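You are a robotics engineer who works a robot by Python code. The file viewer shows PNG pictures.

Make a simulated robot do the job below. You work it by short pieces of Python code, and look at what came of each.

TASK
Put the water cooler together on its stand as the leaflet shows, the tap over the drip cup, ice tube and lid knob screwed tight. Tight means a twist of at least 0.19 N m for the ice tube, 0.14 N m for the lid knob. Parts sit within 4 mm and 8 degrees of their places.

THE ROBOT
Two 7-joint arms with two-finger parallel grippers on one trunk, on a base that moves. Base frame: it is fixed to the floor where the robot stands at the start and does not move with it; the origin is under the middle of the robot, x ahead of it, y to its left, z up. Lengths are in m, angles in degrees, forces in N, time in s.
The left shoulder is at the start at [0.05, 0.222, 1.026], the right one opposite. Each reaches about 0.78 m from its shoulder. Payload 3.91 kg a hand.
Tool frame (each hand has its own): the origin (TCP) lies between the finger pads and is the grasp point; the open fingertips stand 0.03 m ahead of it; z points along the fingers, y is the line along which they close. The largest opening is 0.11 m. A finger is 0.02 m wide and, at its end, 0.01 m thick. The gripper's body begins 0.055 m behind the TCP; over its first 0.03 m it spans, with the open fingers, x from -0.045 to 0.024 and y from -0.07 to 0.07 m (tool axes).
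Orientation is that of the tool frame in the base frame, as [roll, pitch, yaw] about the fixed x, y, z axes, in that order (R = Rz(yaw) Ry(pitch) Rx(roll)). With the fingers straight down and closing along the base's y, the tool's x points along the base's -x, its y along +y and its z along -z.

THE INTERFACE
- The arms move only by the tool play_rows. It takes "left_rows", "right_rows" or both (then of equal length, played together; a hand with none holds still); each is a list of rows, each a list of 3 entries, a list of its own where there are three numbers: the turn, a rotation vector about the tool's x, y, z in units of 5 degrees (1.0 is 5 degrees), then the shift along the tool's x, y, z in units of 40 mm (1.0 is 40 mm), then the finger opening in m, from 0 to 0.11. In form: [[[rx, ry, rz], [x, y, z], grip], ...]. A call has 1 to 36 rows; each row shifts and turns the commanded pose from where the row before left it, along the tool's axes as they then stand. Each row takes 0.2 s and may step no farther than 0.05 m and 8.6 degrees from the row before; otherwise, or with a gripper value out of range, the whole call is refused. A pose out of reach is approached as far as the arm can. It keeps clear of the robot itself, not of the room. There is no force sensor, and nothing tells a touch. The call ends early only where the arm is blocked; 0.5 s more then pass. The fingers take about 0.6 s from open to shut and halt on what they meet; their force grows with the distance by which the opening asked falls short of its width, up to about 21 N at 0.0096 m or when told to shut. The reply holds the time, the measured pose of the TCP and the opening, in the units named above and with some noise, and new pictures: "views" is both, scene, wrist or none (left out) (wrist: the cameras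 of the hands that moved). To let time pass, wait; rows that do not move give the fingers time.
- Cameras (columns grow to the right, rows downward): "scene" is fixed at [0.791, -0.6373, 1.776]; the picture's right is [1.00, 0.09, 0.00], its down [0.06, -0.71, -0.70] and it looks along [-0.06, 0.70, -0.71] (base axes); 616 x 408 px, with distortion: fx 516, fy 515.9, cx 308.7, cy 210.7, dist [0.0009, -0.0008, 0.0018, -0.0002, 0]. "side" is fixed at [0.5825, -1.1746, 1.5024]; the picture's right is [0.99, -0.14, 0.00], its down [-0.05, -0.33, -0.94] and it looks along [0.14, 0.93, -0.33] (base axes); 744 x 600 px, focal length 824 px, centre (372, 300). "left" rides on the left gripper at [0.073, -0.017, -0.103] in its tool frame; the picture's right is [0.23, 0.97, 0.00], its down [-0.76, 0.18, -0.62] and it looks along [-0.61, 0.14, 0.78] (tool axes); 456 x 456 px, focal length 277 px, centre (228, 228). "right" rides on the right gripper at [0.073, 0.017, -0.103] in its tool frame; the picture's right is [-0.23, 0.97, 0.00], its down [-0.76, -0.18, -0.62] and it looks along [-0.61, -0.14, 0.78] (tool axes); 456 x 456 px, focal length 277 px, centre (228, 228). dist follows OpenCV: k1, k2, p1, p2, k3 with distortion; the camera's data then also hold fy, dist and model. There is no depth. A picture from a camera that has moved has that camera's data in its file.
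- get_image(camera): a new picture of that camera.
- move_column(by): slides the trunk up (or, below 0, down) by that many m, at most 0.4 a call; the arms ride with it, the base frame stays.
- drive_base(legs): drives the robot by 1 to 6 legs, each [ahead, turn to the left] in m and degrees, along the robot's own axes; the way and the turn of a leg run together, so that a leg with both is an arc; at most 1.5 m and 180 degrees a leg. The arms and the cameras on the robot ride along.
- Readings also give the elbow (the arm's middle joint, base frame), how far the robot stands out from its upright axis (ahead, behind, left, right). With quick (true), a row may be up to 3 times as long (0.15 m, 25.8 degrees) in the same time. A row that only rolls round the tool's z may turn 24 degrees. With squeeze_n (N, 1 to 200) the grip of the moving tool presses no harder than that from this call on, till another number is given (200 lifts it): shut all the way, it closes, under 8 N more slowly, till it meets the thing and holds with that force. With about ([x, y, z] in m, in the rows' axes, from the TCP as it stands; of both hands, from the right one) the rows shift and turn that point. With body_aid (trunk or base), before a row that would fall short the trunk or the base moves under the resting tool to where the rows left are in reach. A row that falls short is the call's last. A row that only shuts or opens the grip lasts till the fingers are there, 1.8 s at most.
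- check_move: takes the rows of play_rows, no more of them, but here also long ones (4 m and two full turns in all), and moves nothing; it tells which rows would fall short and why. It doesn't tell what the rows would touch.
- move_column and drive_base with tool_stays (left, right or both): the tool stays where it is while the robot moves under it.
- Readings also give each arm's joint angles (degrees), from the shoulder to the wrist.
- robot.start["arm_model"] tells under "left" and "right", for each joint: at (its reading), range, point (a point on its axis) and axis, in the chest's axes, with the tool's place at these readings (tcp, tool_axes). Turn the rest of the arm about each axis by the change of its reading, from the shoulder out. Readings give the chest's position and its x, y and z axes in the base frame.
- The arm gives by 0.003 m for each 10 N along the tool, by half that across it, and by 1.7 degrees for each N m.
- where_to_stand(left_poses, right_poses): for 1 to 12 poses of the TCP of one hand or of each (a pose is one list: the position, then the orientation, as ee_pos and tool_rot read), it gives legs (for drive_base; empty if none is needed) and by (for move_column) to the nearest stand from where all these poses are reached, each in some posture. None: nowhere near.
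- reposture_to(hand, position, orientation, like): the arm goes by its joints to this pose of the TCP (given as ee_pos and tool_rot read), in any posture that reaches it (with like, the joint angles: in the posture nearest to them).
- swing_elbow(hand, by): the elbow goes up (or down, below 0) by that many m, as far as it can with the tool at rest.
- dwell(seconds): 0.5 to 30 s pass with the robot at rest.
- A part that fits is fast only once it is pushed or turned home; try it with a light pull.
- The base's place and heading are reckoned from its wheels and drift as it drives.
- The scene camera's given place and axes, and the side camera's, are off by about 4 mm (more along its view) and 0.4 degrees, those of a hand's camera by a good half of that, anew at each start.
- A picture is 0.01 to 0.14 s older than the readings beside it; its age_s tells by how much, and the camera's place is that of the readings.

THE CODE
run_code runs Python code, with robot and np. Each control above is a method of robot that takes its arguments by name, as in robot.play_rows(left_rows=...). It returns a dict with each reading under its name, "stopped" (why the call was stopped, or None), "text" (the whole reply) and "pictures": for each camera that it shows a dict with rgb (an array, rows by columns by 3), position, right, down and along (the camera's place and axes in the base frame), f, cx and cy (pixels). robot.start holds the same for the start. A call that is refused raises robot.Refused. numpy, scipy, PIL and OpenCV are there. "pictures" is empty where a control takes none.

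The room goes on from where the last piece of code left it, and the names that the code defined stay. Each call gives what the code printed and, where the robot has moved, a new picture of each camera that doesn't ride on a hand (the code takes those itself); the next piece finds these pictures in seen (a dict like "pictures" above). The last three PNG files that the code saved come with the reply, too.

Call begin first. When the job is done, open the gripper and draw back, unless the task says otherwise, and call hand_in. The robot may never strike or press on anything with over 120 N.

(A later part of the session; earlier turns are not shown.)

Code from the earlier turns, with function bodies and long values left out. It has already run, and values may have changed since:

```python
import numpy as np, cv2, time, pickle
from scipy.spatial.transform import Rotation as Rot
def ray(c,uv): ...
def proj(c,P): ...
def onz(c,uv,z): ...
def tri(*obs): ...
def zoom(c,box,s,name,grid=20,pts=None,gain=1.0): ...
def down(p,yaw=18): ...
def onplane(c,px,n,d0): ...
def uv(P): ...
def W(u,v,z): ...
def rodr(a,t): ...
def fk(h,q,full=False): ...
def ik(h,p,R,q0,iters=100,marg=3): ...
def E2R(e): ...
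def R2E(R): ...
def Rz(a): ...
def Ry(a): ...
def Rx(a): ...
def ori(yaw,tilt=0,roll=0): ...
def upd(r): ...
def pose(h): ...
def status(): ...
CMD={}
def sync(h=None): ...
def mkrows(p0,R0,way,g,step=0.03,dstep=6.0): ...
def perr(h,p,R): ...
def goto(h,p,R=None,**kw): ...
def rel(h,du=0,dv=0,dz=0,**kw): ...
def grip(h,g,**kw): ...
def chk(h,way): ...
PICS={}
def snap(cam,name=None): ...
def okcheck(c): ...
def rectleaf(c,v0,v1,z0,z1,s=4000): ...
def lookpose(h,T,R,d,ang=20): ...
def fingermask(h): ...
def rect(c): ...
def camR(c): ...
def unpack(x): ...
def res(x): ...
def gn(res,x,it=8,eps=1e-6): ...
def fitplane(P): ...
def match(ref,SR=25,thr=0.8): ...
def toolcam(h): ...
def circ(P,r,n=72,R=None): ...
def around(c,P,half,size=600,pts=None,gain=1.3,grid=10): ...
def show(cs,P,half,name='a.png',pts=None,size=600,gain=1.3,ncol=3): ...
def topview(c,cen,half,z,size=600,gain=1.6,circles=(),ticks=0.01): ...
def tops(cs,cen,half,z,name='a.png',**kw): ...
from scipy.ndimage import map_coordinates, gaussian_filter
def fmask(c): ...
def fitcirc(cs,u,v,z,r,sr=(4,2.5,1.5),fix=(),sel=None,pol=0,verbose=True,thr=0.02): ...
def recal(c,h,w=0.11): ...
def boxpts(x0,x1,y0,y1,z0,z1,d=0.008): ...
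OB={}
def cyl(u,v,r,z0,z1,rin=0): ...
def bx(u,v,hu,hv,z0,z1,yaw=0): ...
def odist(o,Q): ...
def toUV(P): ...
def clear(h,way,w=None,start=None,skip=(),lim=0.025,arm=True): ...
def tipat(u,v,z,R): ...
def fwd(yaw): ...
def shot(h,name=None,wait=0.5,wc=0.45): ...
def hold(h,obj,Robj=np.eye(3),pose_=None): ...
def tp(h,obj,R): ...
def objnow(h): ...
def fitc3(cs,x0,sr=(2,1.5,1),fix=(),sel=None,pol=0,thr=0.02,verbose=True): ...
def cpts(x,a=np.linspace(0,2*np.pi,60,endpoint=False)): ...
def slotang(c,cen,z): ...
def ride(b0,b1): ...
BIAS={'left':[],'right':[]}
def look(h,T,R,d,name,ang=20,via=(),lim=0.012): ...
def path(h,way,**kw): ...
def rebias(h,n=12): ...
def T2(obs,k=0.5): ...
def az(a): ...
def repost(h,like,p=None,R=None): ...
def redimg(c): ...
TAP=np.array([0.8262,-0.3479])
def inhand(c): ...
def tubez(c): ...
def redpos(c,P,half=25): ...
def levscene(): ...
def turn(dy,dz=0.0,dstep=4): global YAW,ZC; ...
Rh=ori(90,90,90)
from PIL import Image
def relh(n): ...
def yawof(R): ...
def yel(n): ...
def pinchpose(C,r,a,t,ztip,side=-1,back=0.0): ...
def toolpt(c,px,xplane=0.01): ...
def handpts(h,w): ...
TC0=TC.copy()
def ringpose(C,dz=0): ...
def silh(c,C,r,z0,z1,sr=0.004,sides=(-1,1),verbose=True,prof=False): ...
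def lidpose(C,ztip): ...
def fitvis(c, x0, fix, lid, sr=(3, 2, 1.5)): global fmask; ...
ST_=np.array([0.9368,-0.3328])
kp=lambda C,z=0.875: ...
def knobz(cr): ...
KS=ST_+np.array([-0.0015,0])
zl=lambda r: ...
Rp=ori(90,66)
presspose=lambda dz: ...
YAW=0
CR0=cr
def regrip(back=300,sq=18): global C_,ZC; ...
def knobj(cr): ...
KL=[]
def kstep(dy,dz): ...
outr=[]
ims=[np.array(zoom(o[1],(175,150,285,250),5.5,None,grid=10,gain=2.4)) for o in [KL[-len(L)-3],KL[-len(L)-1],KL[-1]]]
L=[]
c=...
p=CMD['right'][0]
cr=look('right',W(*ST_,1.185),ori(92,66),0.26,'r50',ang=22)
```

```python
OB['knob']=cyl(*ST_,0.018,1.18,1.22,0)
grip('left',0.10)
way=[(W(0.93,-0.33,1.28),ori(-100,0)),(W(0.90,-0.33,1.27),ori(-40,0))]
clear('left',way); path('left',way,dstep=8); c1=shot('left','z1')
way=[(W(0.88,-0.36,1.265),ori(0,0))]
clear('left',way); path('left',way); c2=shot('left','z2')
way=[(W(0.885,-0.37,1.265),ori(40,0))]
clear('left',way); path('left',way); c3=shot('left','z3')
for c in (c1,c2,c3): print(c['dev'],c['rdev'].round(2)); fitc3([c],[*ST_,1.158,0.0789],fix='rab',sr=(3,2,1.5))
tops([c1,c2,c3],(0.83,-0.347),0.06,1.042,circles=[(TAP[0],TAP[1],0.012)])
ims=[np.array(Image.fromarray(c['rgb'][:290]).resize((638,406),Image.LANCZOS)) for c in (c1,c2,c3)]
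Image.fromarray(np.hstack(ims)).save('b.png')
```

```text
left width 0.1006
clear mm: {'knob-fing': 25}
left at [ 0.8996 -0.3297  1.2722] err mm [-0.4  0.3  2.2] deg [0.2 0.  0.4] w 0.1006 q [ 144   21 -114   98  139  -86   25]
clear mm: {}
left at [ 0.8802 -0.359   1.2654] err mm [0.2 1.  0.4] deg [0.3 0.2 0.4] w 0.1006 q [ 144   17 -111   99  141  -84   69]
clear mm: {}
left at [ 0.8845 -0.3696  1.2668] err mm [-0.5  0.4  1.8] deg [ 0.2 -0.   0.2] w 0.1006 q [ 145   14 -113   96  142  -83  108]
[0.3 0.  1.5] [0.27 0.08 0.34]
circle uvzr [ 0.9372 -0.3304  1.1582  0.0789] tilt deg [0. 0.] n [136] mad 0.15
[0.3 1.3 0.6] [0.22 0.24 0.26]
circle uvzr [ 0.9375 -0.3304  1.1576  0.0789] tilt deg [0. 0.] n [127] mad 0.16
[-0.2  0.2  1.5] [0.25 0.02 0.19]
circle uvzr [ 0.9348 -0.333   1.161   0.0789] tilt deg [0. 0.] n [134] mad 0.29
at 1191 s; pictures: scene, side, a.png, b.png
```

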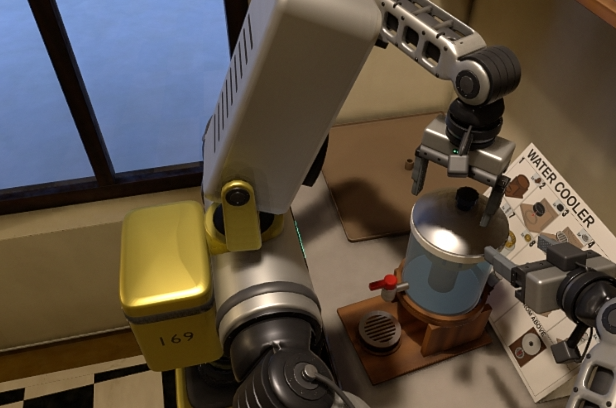

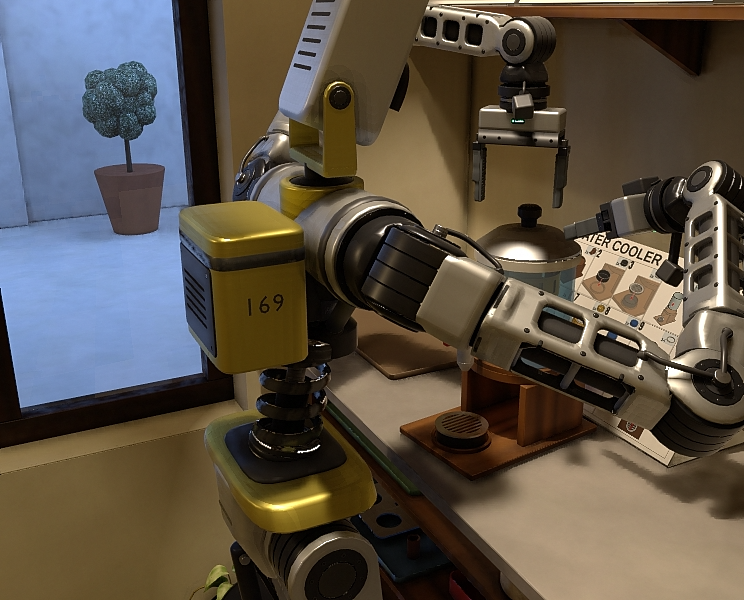

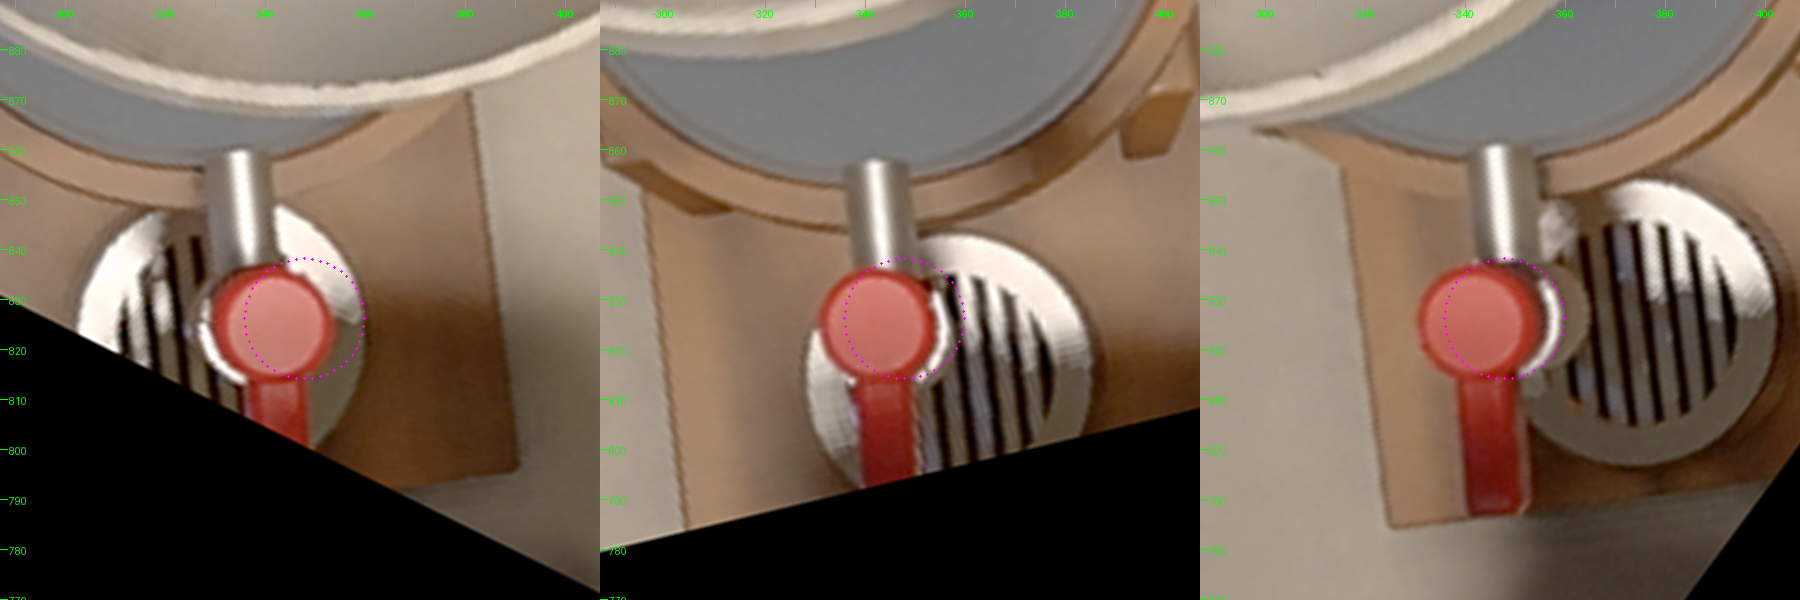

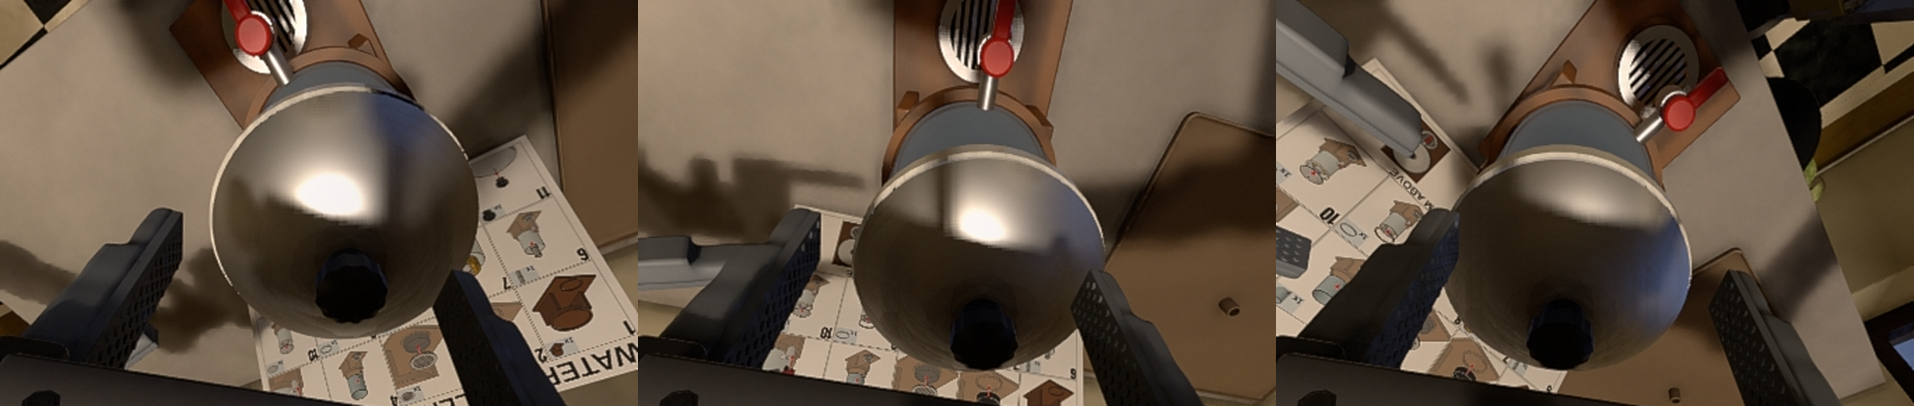

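```python
cs=[c1,c2,c3]
xg=fitc3(cs,[0.818,-0.347,0.892,0.040],fix='ab',sr=(4,2,1.5))
xs=fitc3(cs,[0.9376,-0.333,0.9877,0.085],fix='abrz',sr=(2,1.5,1),sel=(0.55,1))
xL=fitc3([c1,c2],[0.9373,-0.3304,1.158,0.0789],fix='abr',sr=(1.5,1))
xR=fitc3([c1,c2],[0.9373,-0.3304,1.155,0.0803],fix='abrz',sr=(1.5,1),sel=(0,1))
xh=fitc3([redimg(c) for c in cs],[0.8252,-0.3425,1.042,0.0115],fix='abz',sr=(2,1.5,1))
ims=[np.array(zoom(c,(int(proj(c,W(0.87,-0.34,0.99))[0])-90,0,int(proj(c,W(0.87,-0.34,0.99))[0])+90,180),3.5,None,grid=20,gain=1.3,pts=proj(c,np.vstack([cpts(xg),cpts(xs),cpts(xR),cpts(xh)])))) for c in cs]
Image.fromarray(np.hstack(ims)).save('a.png')
cr=PICS['r50']
silh(cr,TC0,0.0803,1.143,1.152); silh(cr,TC0,0.0115,1.19,1.197); silh(cr,TC0,0.0745,1.12,1.135,sr=0.0025)
```

```text
circle uvzr [ 0.8189 -0.3473  0.8929  0.0415] tilt deg [0. 0.] n [92, 102, 140] mad 0.22
circle uvzr [ 0.9363 -0.3315  0.9877  0.085 ] tilt deg [0. 0.] n [45, 41, 41] mad 0.22
circle uvzr [ 0.9373 -0.3304  1.1579  0.0789] tilt deg [0. 0.] n [137, 125] mad 0.17
circle uvzr [ 0.9365 -0.3311  1.155   0.0803] tilt deg [0. 0.] n [74, 71] mad 0.18
circle uvzr [ 0.8251 -0.3428  1.042   0.0123] tilt deg [0. 0.] n [82, 149, 124] mad 0.27
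across [-1.   -0.03] edges mm [3.5 2.1] mean 2.8
across [-1.   -0.03] edges mm [2.4 2.2] mean 2.3
across [-1.   -0.03] edges mm [2.4 2.4] mean 2.4
at 1191 s; pictures: a.png
```

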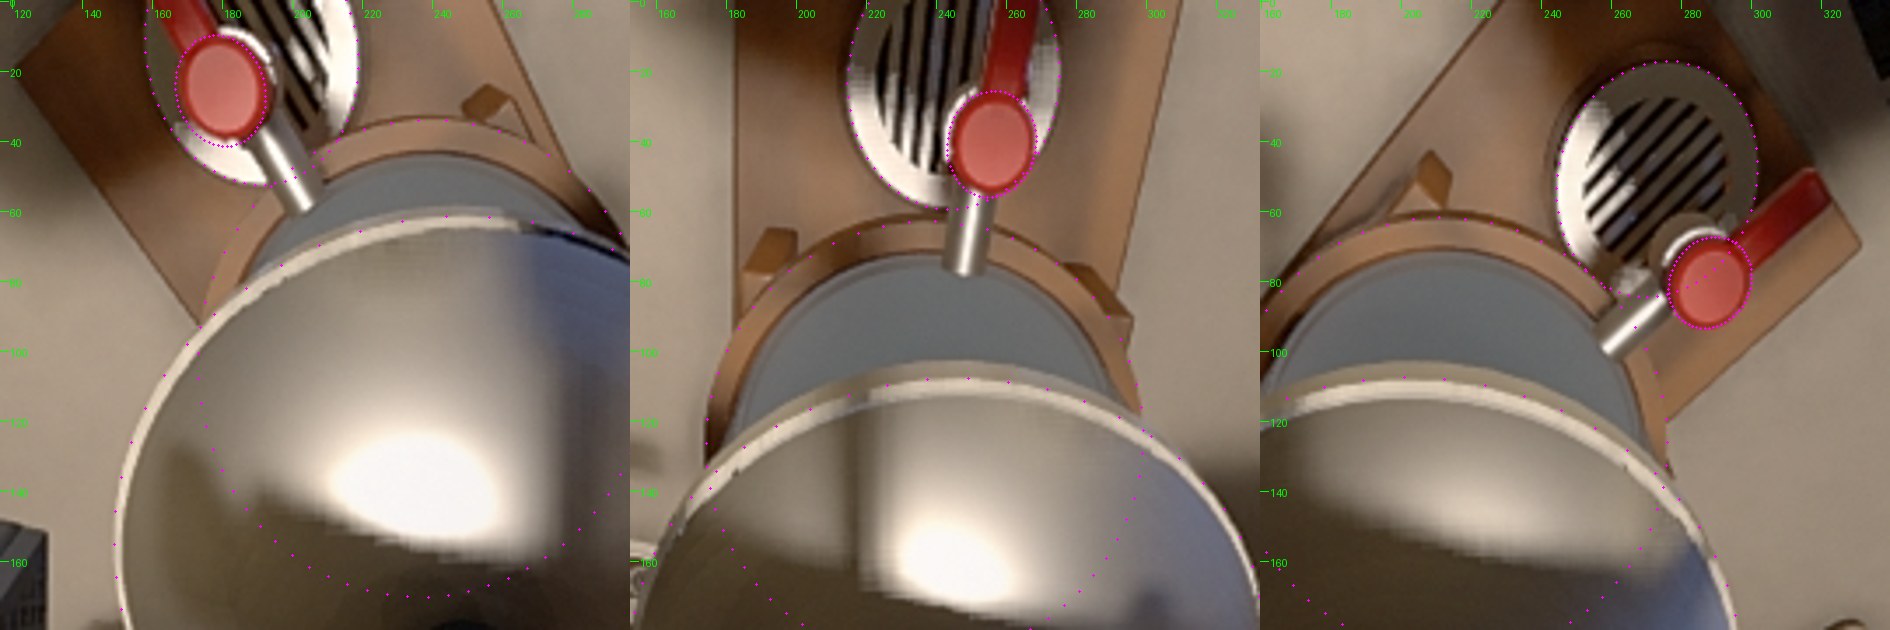

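```python
path('left',[(W(0.91,-0.30,1.275),ori(-20,0)),(W(0.93,-0.18,1.26),ori(-40,0))])
OB['tap']=cyl(0.8251,-0.3428,0.0125,0.98,1.042,0)
print(OB['lever'])
ph=W(0.8251,-0.3638,1.0115)
grip('right',0.09)
way=[(W(0.93,-0.53,1.12),ori(92,75,5)),(W(0.90,-0.52,1.03),ori(92,80,20)),(ph+W(0,-0.09,0.005),Rh),(ph+W(0,-0.03,0),Rh)]
clear('right',way); print(chk('right',way)['text']); path('right',way)
cr=shot('right','r51'); print(cr['dev'],cr['rdev'].round(2)); cri=inhand(cr)
silh(cri,(0.8251,-0.3428),0.012,1.002,1.02)
zoom(cri,(100,60,380,290),4,None,grid=20,gain=1.3,pts=proj(cri,np.vstack([cpts([0.8251,-0.3428,1.042,0.0115]),cpts([0.8251,-0.3428,0.981,0.005])]))).save('a.png')
```

```text
left at [ 0.9294 -0.1789  1.2623] err mm [-0.6  1.1  2.3] deg [0.  0.  0.3] w 0.1006 q [ 132   47 -103  102  121 -102   15]
('b', np.float64(0.8133025088829118), np.float64(-0.34952933203633596), 0.026, 0.012, 1.024, 1.043, 7.2)
right width 0.0904
clear mm: {'lever-fing': 14, 'tap-fing': 16, 'standtop-fing': 20}
17 every row is in reach
every row is in reach
right at [ 0.8284 -0.3934  1.0095] err mm [ 3.3  0.4 -2. ] deg [ 0.1 -0.2  0.2] w 0.0904 q [ 18  47 -56 118 135 -33  -5]
[ 3.   0.1 -1.8] [ 0.02 -0.23  0.14]
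across [-0.9   0.44] edges mm [ 2.9 -1.5] mean 0.7
at 1201 s; pictures: scene, side, a.png
```

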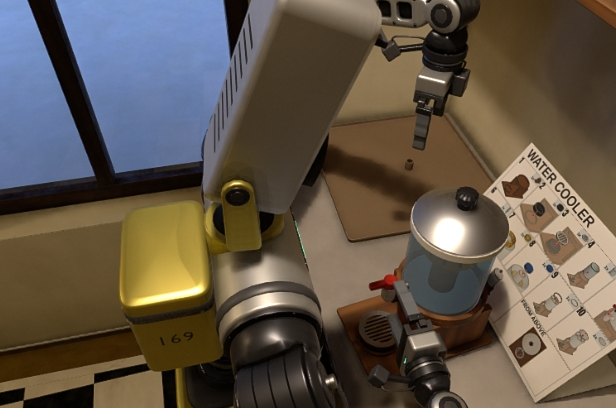

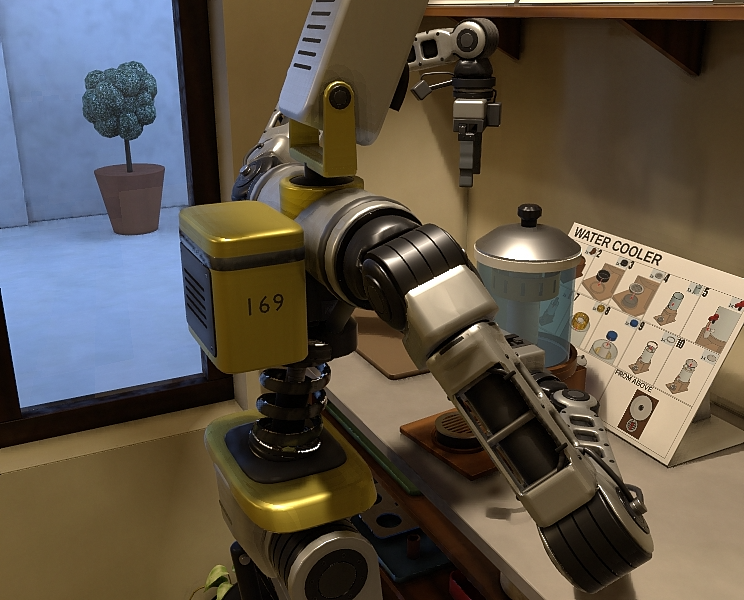

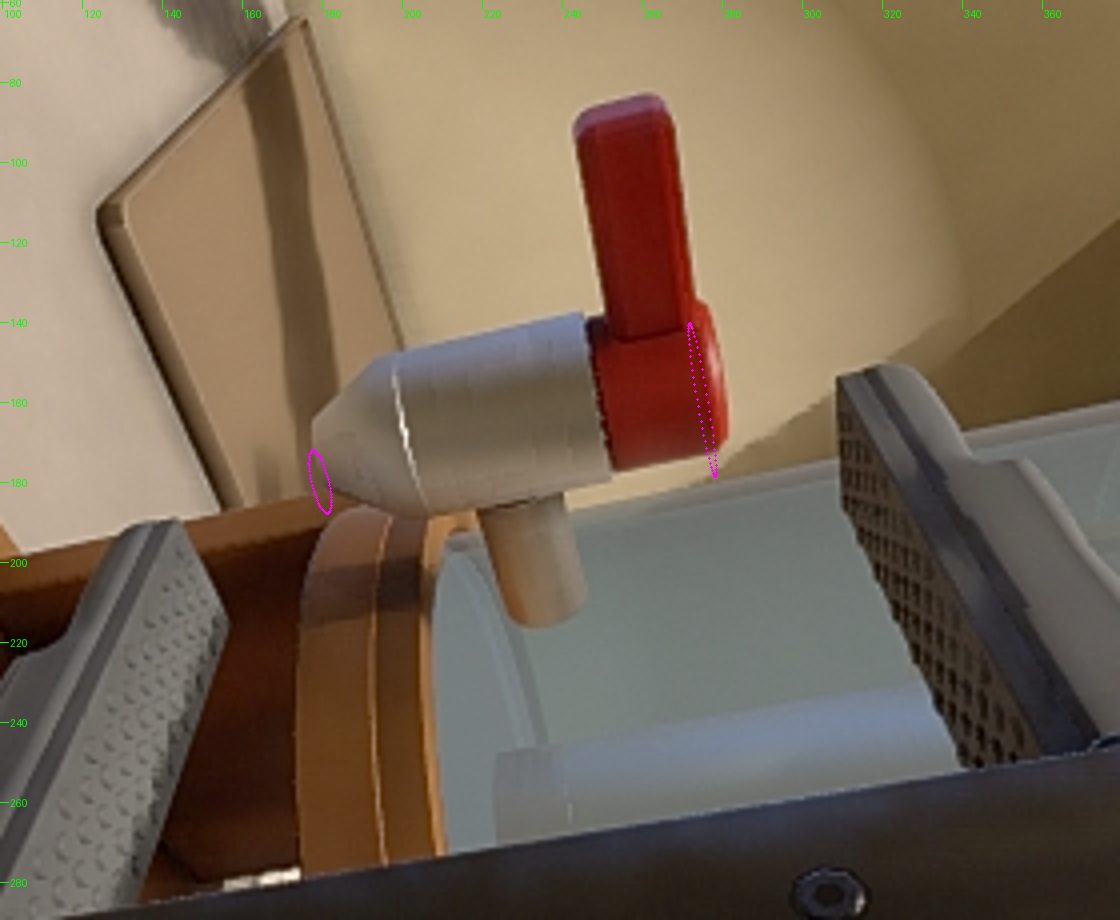

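```python
BIAS['right']=BIAS['right'][-2:]; rebias('right',2)
ph=W(0.8243,-0.3638,1.0119)
path('right',[(ph,Rh)],step=0.008)
cr=shot('right','r52'); print(cr['dev'],cr['rdev'].round(2))
grip('right',0.0,squeeze_n=8)
cr2=shot('right','r53'); print(cr2['dev'],cr2['rdev'].round(2),cr2['w']); l0=levscene(); print(l0)
ax=W(0.9362,-0.3315,0)
def swing(a):
    Rr=Rot.from_rotvec([0,0,np.radians(a)]).as_matrix(); return (ax+Rr@(ph-ax),Rr@Rh)
outr=[cr,cr2]
for a in (1.0,2.0):
    path('right',[swing(a)],verbose=False); c=shot('right','r54'); print(a,uv(CMD['right'][0]).round(4),c['dev'],c['rdev'].round(2),levscene()-l0)
outr.append(c)
Image.fromarray(np.hstack([np.array(zoom(o,(130,80,340,290),3,None,grid=20,gain=1.3)) for o in outr])).save('a.png')
```

```text
rebias right 2 [ 1.92  0.82 -1.28  0.03 -0.14  0.11] sd [0.11 0.17 0.08 0.02 0.02 0.03]
right at [ 0.8252 -0.3639  1.0119] err mm [ 0.9 -0.1  0. ] deg [-0.  -0.2  0.2] w 0.0904 q [ 21  43 -60 118 130 -29  -1]
[ 0.6 -0.1  0.1] [ 0.   -0.24  0.19]
right width 0.0622
[ 1.1 -0.1 -1.1] [-0.05 -0.2   0.14] 0.0622
[378.51 284.72]
1.0 [ 0.8249 -0.3657  1.0119] [ 2.2 -0.5 -0.3] [-0.05 -0.22 -0.24] [0.56 1.1 ]
2.0 [ 0.8255 -0.3677  1.0119] [0.9 0.8 0.7] [-0.18 -0.06 -0.2 ] [1.53 1.54]
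at 1212 s; pictures: scene, side, a.png
```

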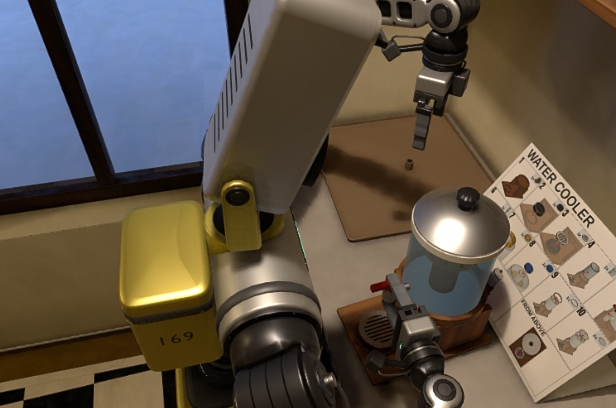

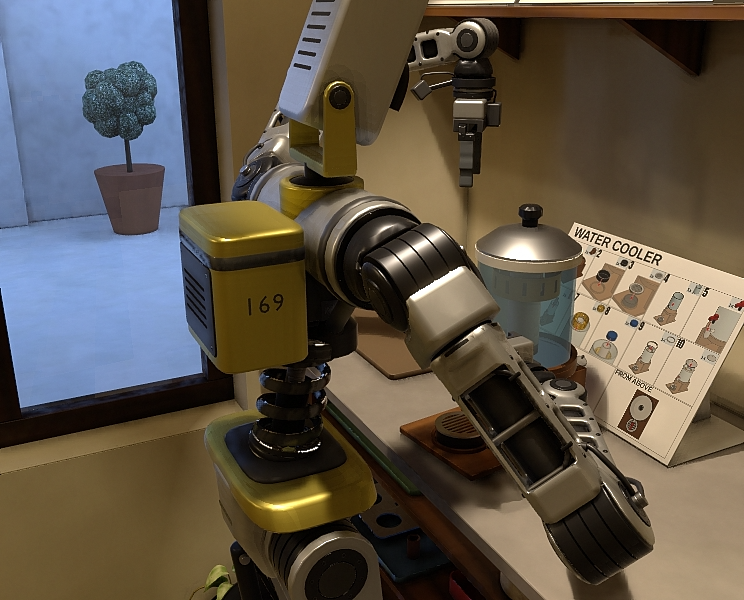

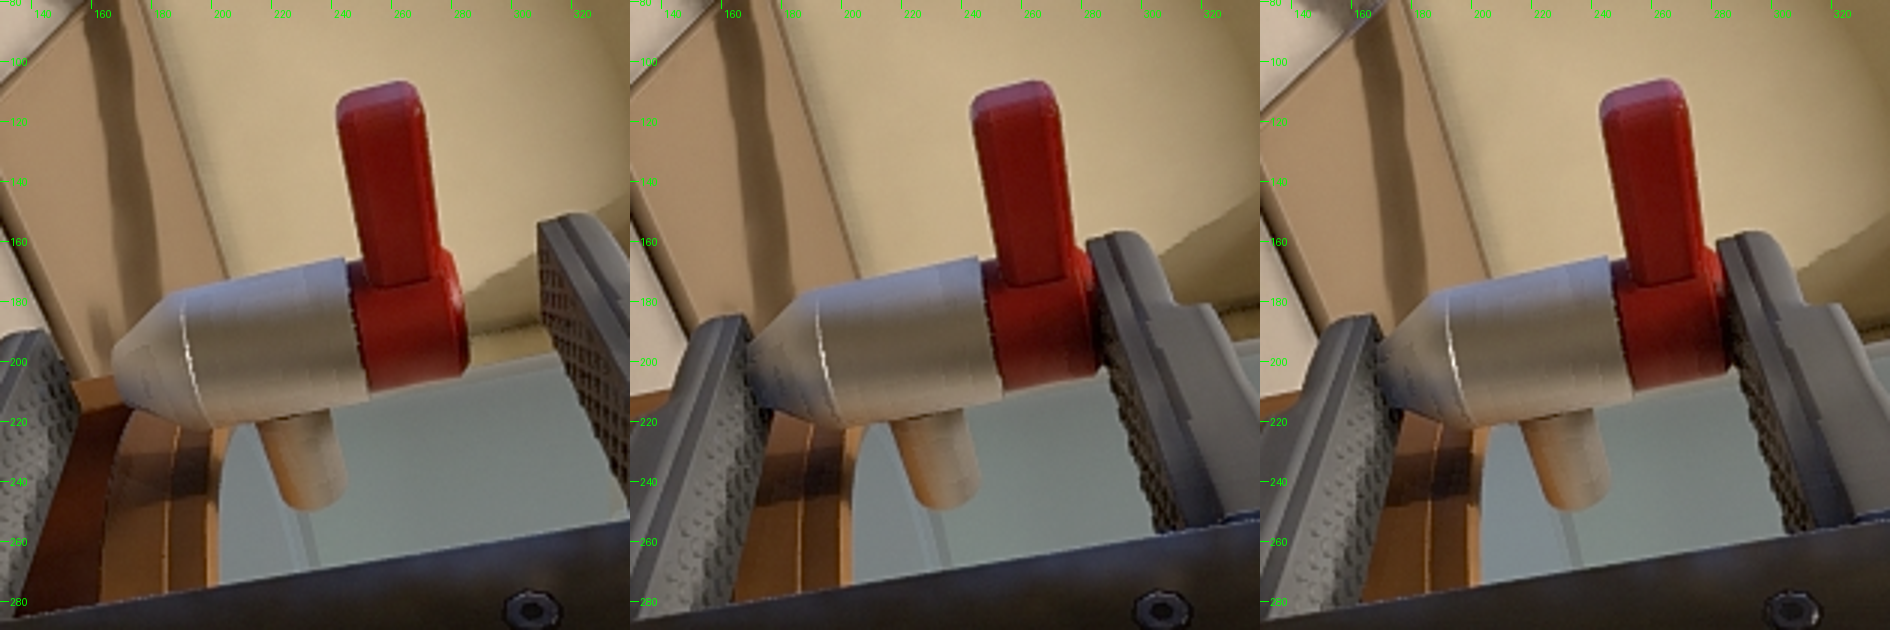

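```python
grip('right',0.09)
p0,R_=CMD['right']
path('right',[(p0+W(0,-0.09,0.005),Rh),(W(0.90,-0.52,1.03),ori(92,80,20))])
print(levscene())
rebias('left',8)
way=[(W(0.91,-0.28,1.275),ori(-40,0)),(W(0.90,-0.33,1.27),ori(-40,0))]
clear('left',way); path('left',way,dstep=8); c1=shot('left','z4')
way=[(W(0.875,-0.35,1.265),ori(0,0))]
clear('left',way); path('left',way); c2=shot('left','z5')
way=[(W(0.88,-0.37,1.265),ori(40,0))]
clear('left',way); path('left',way); c3=shot('left','z6')
cs=[c1,c2,c3]
xg=fitc3(cs,[0.8189,-0.3473,0.8929,0.0415],fix='abr',sr=(3,2,1.5))
xs=fitc3(cs,[0.9365,-0.332,0.9877,0.085],fix='abrz',sr=(2,1.5,1),sel=(0.55,1))
for c in cs: xL=fitc3([c],[0.9378,-0.3312,1.158,0.0789],fix='r',sr=(2,1.5,1))
xR=fitc3(cs,[0.937,-0.3318,1.155,0.0803],fix='abrz',sr=(1.5,1),sel=(0,1))
xh=fitc3([redimg(c) for c in cs],[0.826,-0.3465,1.042,0.0123],fix='abz',sr=(3,1.5,1))
tops(cs,(0.83,-0.347),0.06,1.042,circles=[(xh[0],xh[1],0.012)])
print('grate az',np.degrees(np.arctan2(*(xs[:2]-xg[:2])[::-1])),'tap az',np.degrees(np.arctan2(*(xR[:2]-xh[:2])[::-1])))
```

```text
right width 0.0898
right at [ 0.9011 -0.5201  1.0299] err mm [ 1.1 -0.1 -0.1] deg [ 0.  -0.1 -0.3] w 0.0898 q [ 16  54 -30 108 132 -61 -63]
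[385.76 285.38]
rebias left 8 [-0.23  0.48  1.18  0.18  0.05  0.25] sd [0.35 0.44 0.75 0.1  0.12 0.09]
clear mm: {}
left at [ 0.8978 -0.3315  1.2707] err mm [-2.2 -1.5  0.7] deg [ 0.1  0.1 -0. ] w 0.1006 q [132  24 -99  98 130 -94  33]
clear mm: {}
left at [ 0.8745 -0.3504  1.2664] err mm [-0.5 -0.4  1.4] deg [-0.3  0.1 -0.2] w 0.1006 q [ 140   21 -106  101  137  -87   73]
clear mm: {}
left at [ 0.8791 -0.371   1.2663] err mm [-0.9 -1.   1.3] deg [-0.2  0.1 -0.2] w 0.1006 q [ 144   15 -111   97  142  -84  109]
circle uvzr [ 0.8196 -0.347   0.8927  0.0415] tilt deg [0. 0.] n [85, 113, 132] mad 0.23
circle uvzr [ 0.9371 -0.3314  0.9877  0.085 ] tilt deg [0. 0.] n [45, 42, 44] mad 0.15
circle uvzr [ 0.9392 -0.3314  1.1571  0.0789] tilt deg [ 0.2 -0.1] n [138] mad 0.12
circle uvzr [ 0.939  -0.3318  1.1575  0.0789] tilt deg [ 0.  -0.1] n [134] mad 0.12
circle uvzr [ 0.9383 -0.331   1.1585  0.0789] tilt deg [-0.1 -0.5] n [129] mad 0.2
circle uvzr [ 0.9379 -0.3322  1.155   0.0803] tilt deg [0. 0.] n [78, 65, 60] mad 0.3
circle uvzr [ 0.8262 -0.3458  1.042   0.0118] tilt deg [0. 0.] n [95, 152, 94] mad 0.28
grate az 7.549831082194395 tap az 6.94783681312415
at 1225 s; pictures: scene, side, a.png
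```

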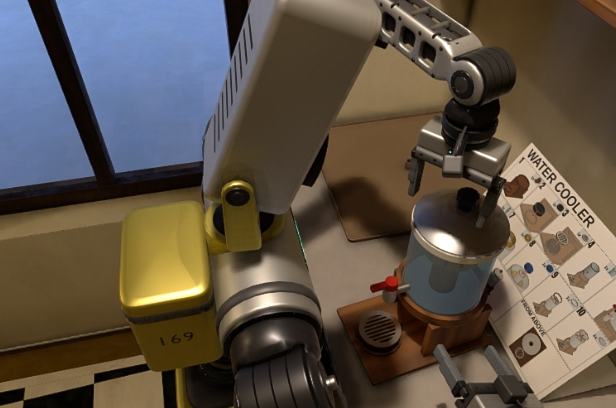

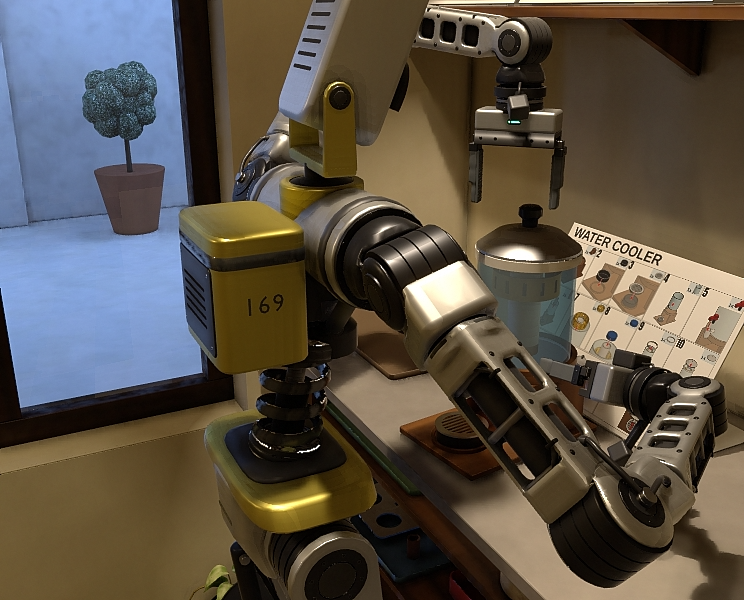

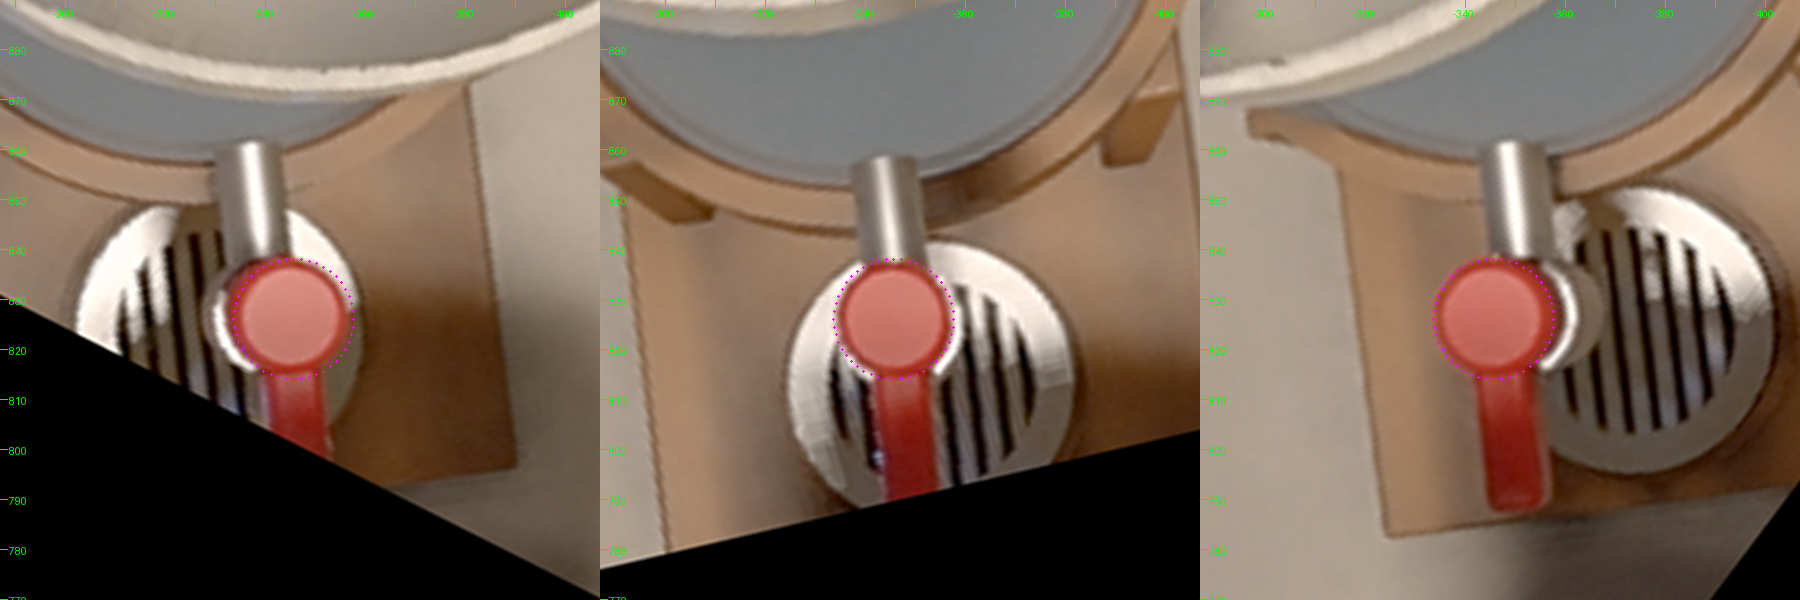

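```python
way=[(W(0.90,-0.30,1.28),ori(0,0)),(W(0.92,-0.15,1.26),ori(-20,0)),(W(0.90,0.05,1.16),ori(-10,0))]
clear('left',way); path('left',way)
a=look('right',W(*TC0,1.02),ori(95,72),0.28,'f1',ang=22)
b=look('right',W(*TC0,1.13),ori(92,70),0.37,'f2',ang=18)
ims=[np.array(Image.fromarray((255*(c['rgb']/255.)**0.85).astype(np.uint8)[:300]).rotate(180).resize((912,600),Image.LANCZOS)) for c in (a,b)]
Image.fromarray(np.hstack(ims)).save('a.png')
# leaflet, rectified from the best earlier pictures
def leafview(c,size=1100):
    vv,ss=np.meshgrid(np.linspace(-0.11,-0.54,size),np.linspace(1.125,0.85,int(size*0.74)))
    px=proj(c,np.stack([1.1395+0.579*(ss-1),vv,ss],-1)@Rz(18.2).T).astype(np.float32)
    return cv2.remap(c['rgb'],px[...,0],px[...,1],cv2.INTER_CUBIC),px
best=[]
for n,c in PICS.items():
    try:
        im,px=leafview(c,40); ok=((px[...,0]>0)&(px[...,0]<456)&(px[...,1]>0)&(px[...,1]<265)).mean(); front=(W(1.14,-0.32,1.0)-c['position'])@c['along']
        if front>0: best.append((ok*np.sqrt(np.ptp(px[...,0].clip(0,456))*np.ptp(px[...,1].clip(0,270))),n,round(ok,2)))
    except Exception as e: pass
best.sort(reverse=True); print(best[:6])
Image.fromarray(np.hstack([leafview(PICS[n],950)[0] for _,n,_ in best[:2]])).save('b.png')
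```

```text
clear mm: {}
left at [0.8986 0.0492 1.1599] err mm [-1.4 -0.8 -0.1] deg [-0.1  0.1 -0.2] w 0.1006 q [ 131   84 -113  104   99 -106   11]
clear mm: {}
right at [ 0.9698 -0.4889  1.0387] err mm [1.5 0.8 0.6] deg [-0.   0.1 -0.2] w 0.0898 q [ 35  42 -37  94 119 -70 -71]
clear mm: {}
right at [ 0.9638 -0.5819  1.1753] err mm [ 0.5 -1.7 -1. ] deg [-0.1  0.2 -0.3] w 0.0898 q [ 45  56 -27  98 130 -80 -59]
[(np.float64(271.89021080280173), 'd9', np.float64(0.99)), (np.float64(265.24562435807854), 'g10', np.float64(0.89)), (np.float64(261.8904362119477), 'g9', np.float64(0.89)), (np.float64(244.77202190530713), 'g8', np.float64(0.85)), (np.float64(220.6805402821508), 'b4', np.float64(0.83)), (np.float64(220.01220083565548), 'd13', np.float64(0.9))]
at 1233 s; pictures: scene, side, a.png, b.png
```

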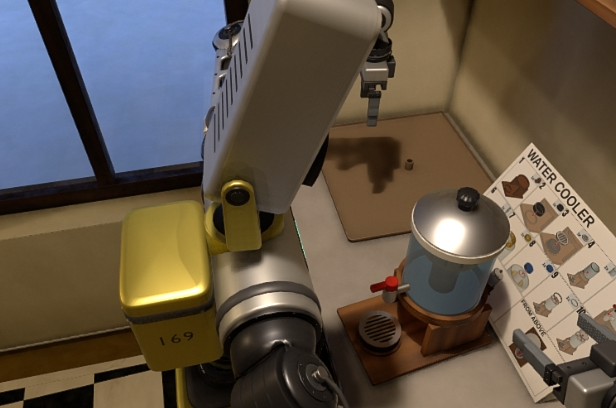

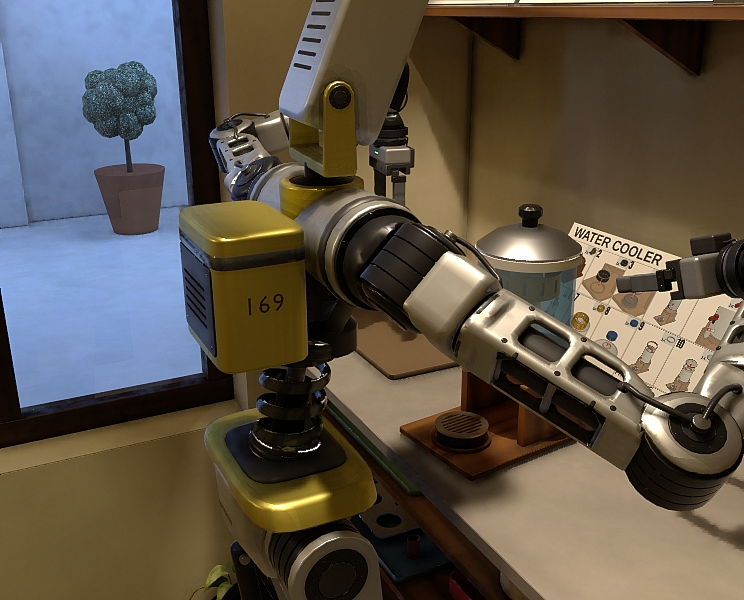

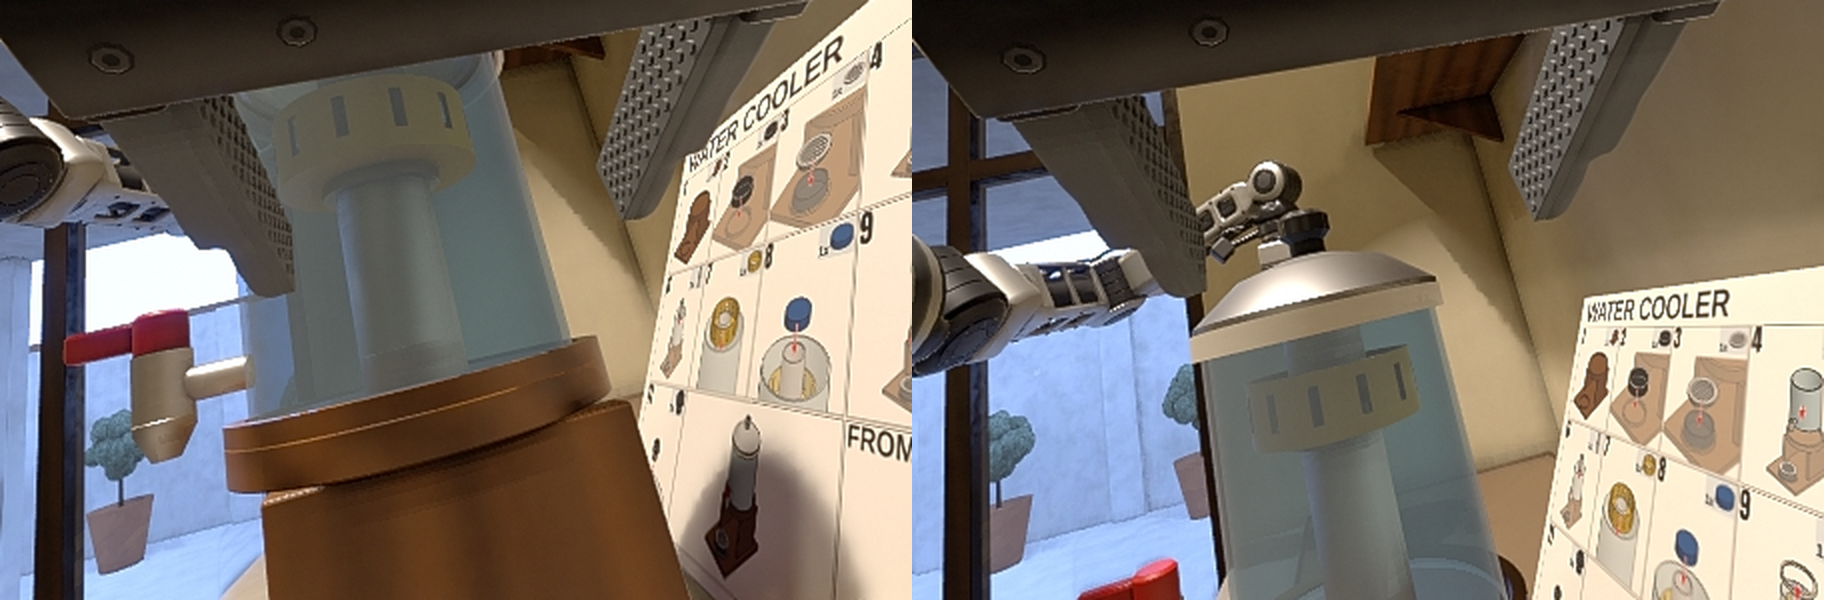

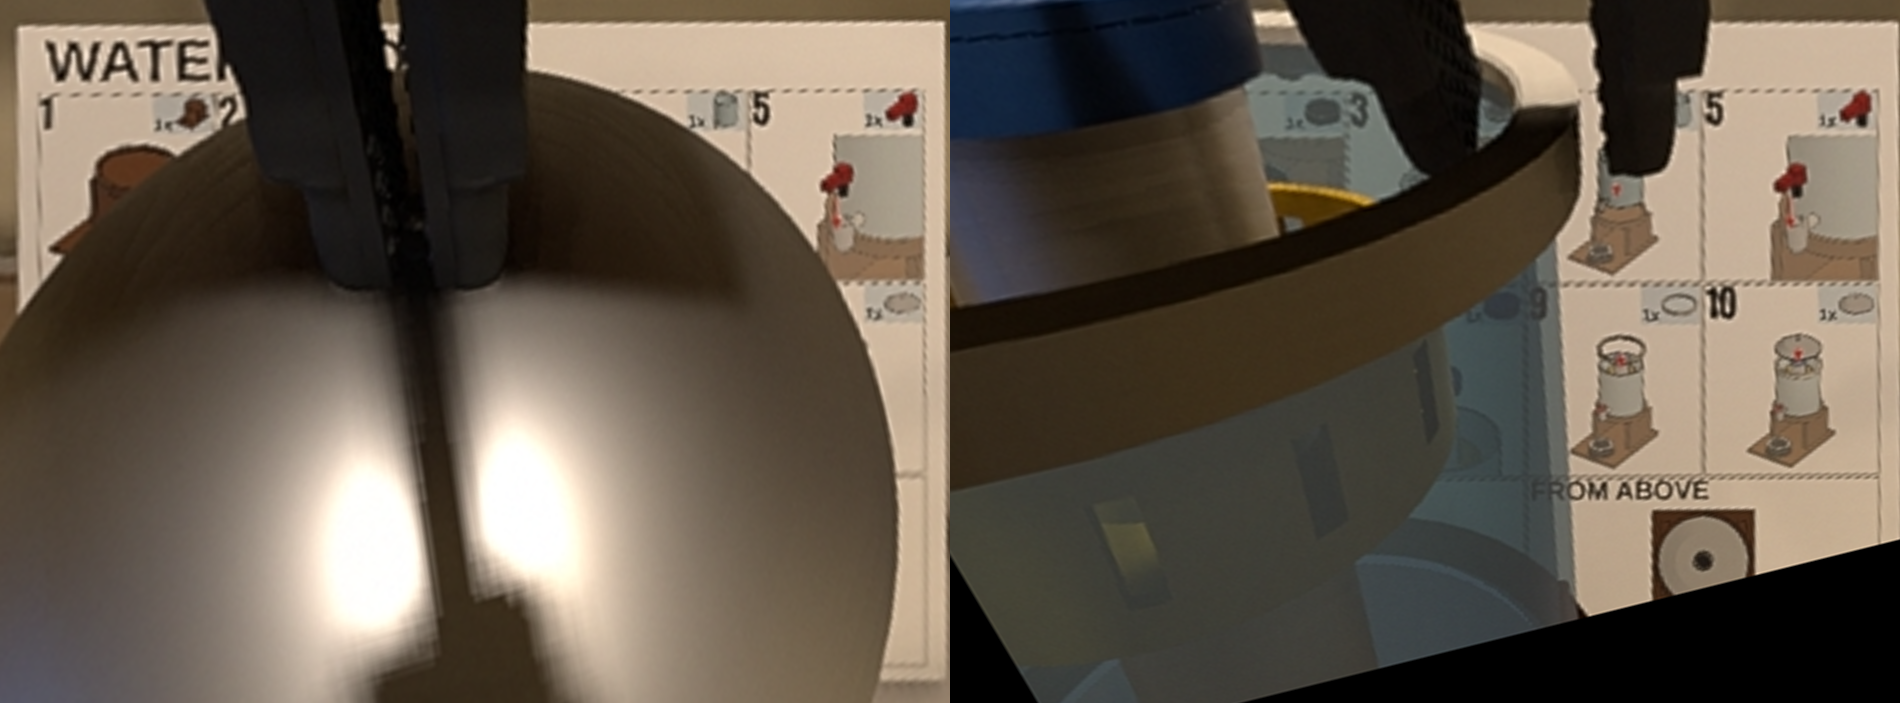

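```python
way=[(W(0.90,-0.62,1.16),ori(80,65))]
clear('right',way); path('right',way)
r=upd(robot.dwell(seconds=2)); print(levscene()); status()
s=snap('scene'); Image.fromarray(s['rgb'][150:400,320:570]).resize((1000,1000),Image.LANCZOS).save('a.png')
```

```text
clear mm: {}
right at [ 0.9008 -0.6191  1.1578] err mm [ 0.8  0.9 -2.2] deg [-0.   0.1 -0.2] w 0.0898 q [  9  88  -9 118 148 -56 -70]
[385.96 285.47]
t 1236.3 base uv [ 0.5384 -0.3889] hd -0.2 chest z 1.2416 out [0.424, 0.293, 0.575, 0.581]
left uvz [0.8981 0.0487 1.1585] z [-0.002 -0.003 -1.   ] y [ 0.177  0.984 -0.003] w 0.1006 q [130.4, 84.1, -112.8, 104.4, 98.4, -105.9, 10.9] elb [0.632 0.131 1.272]
right uvz [ 0.9006 -0.6195  1.1579] z [ 0.162  0.893 -0.421] y [-0.984  0.179  0.003] w 0.0898 q [9.1, 88.4, -8.9, 118.1, 147.6, -56.4, -70.5] elb [ 0.606 -0.906  1.234]
at 1236 s; pictures: scene, side, a.png
```

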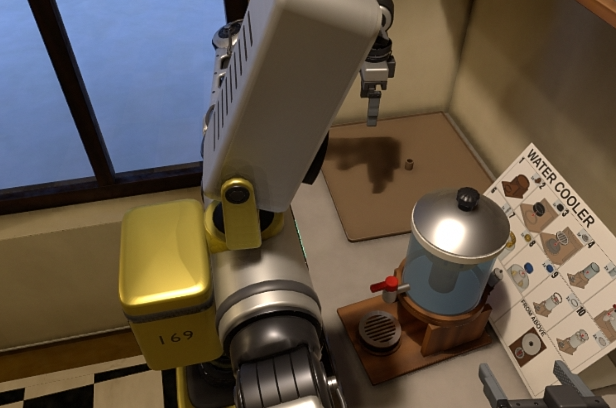

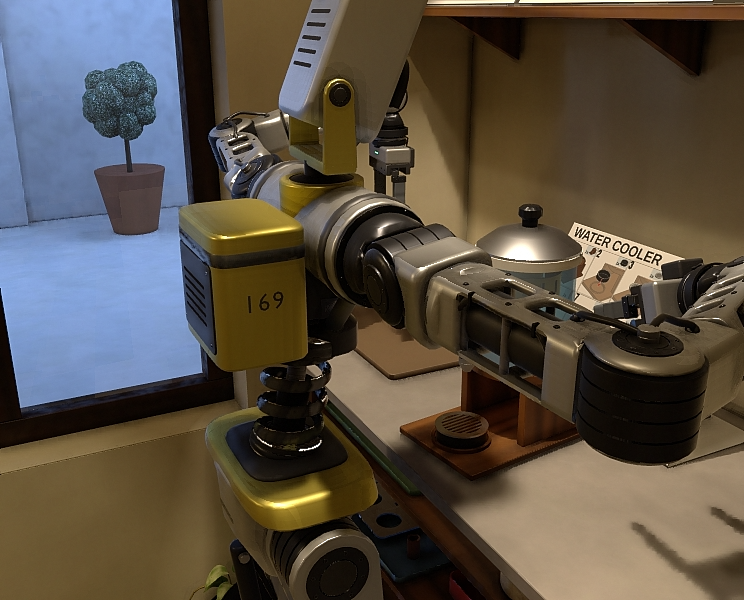

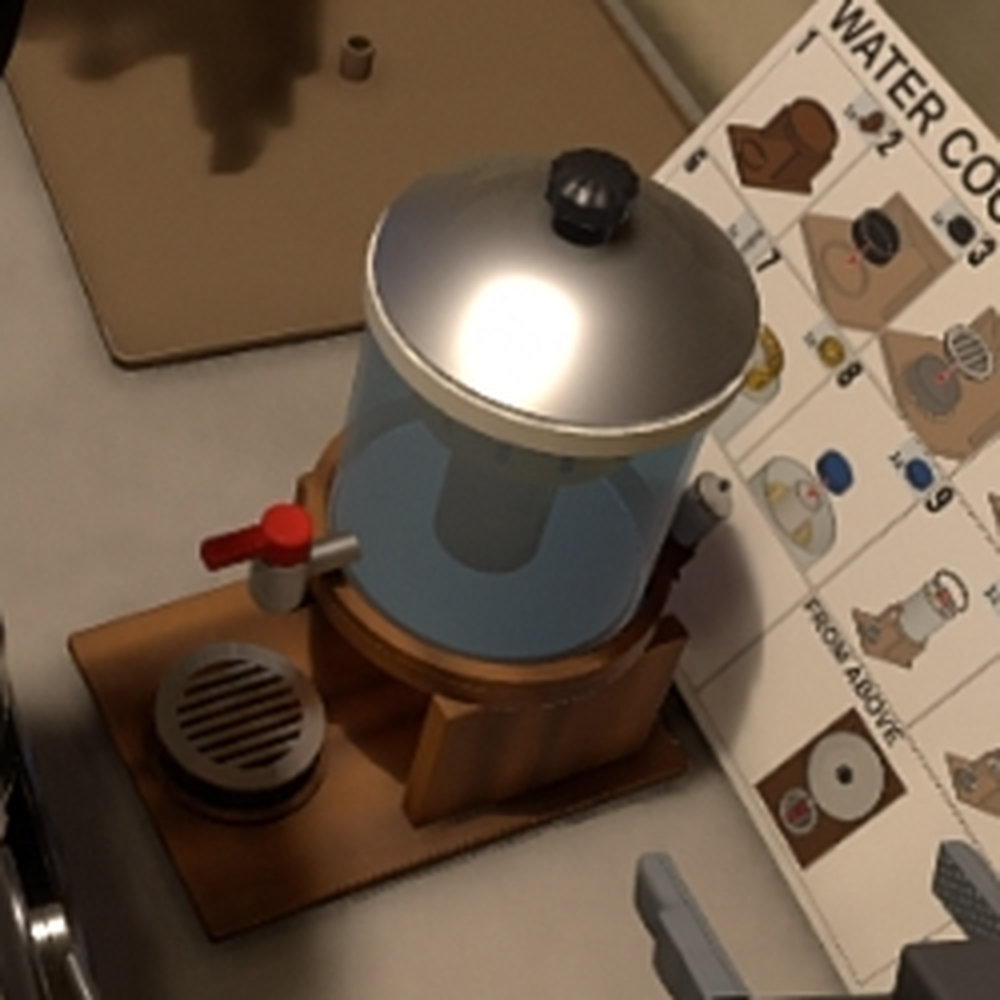

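Request:
hand_in()

```text
Handed in.
```

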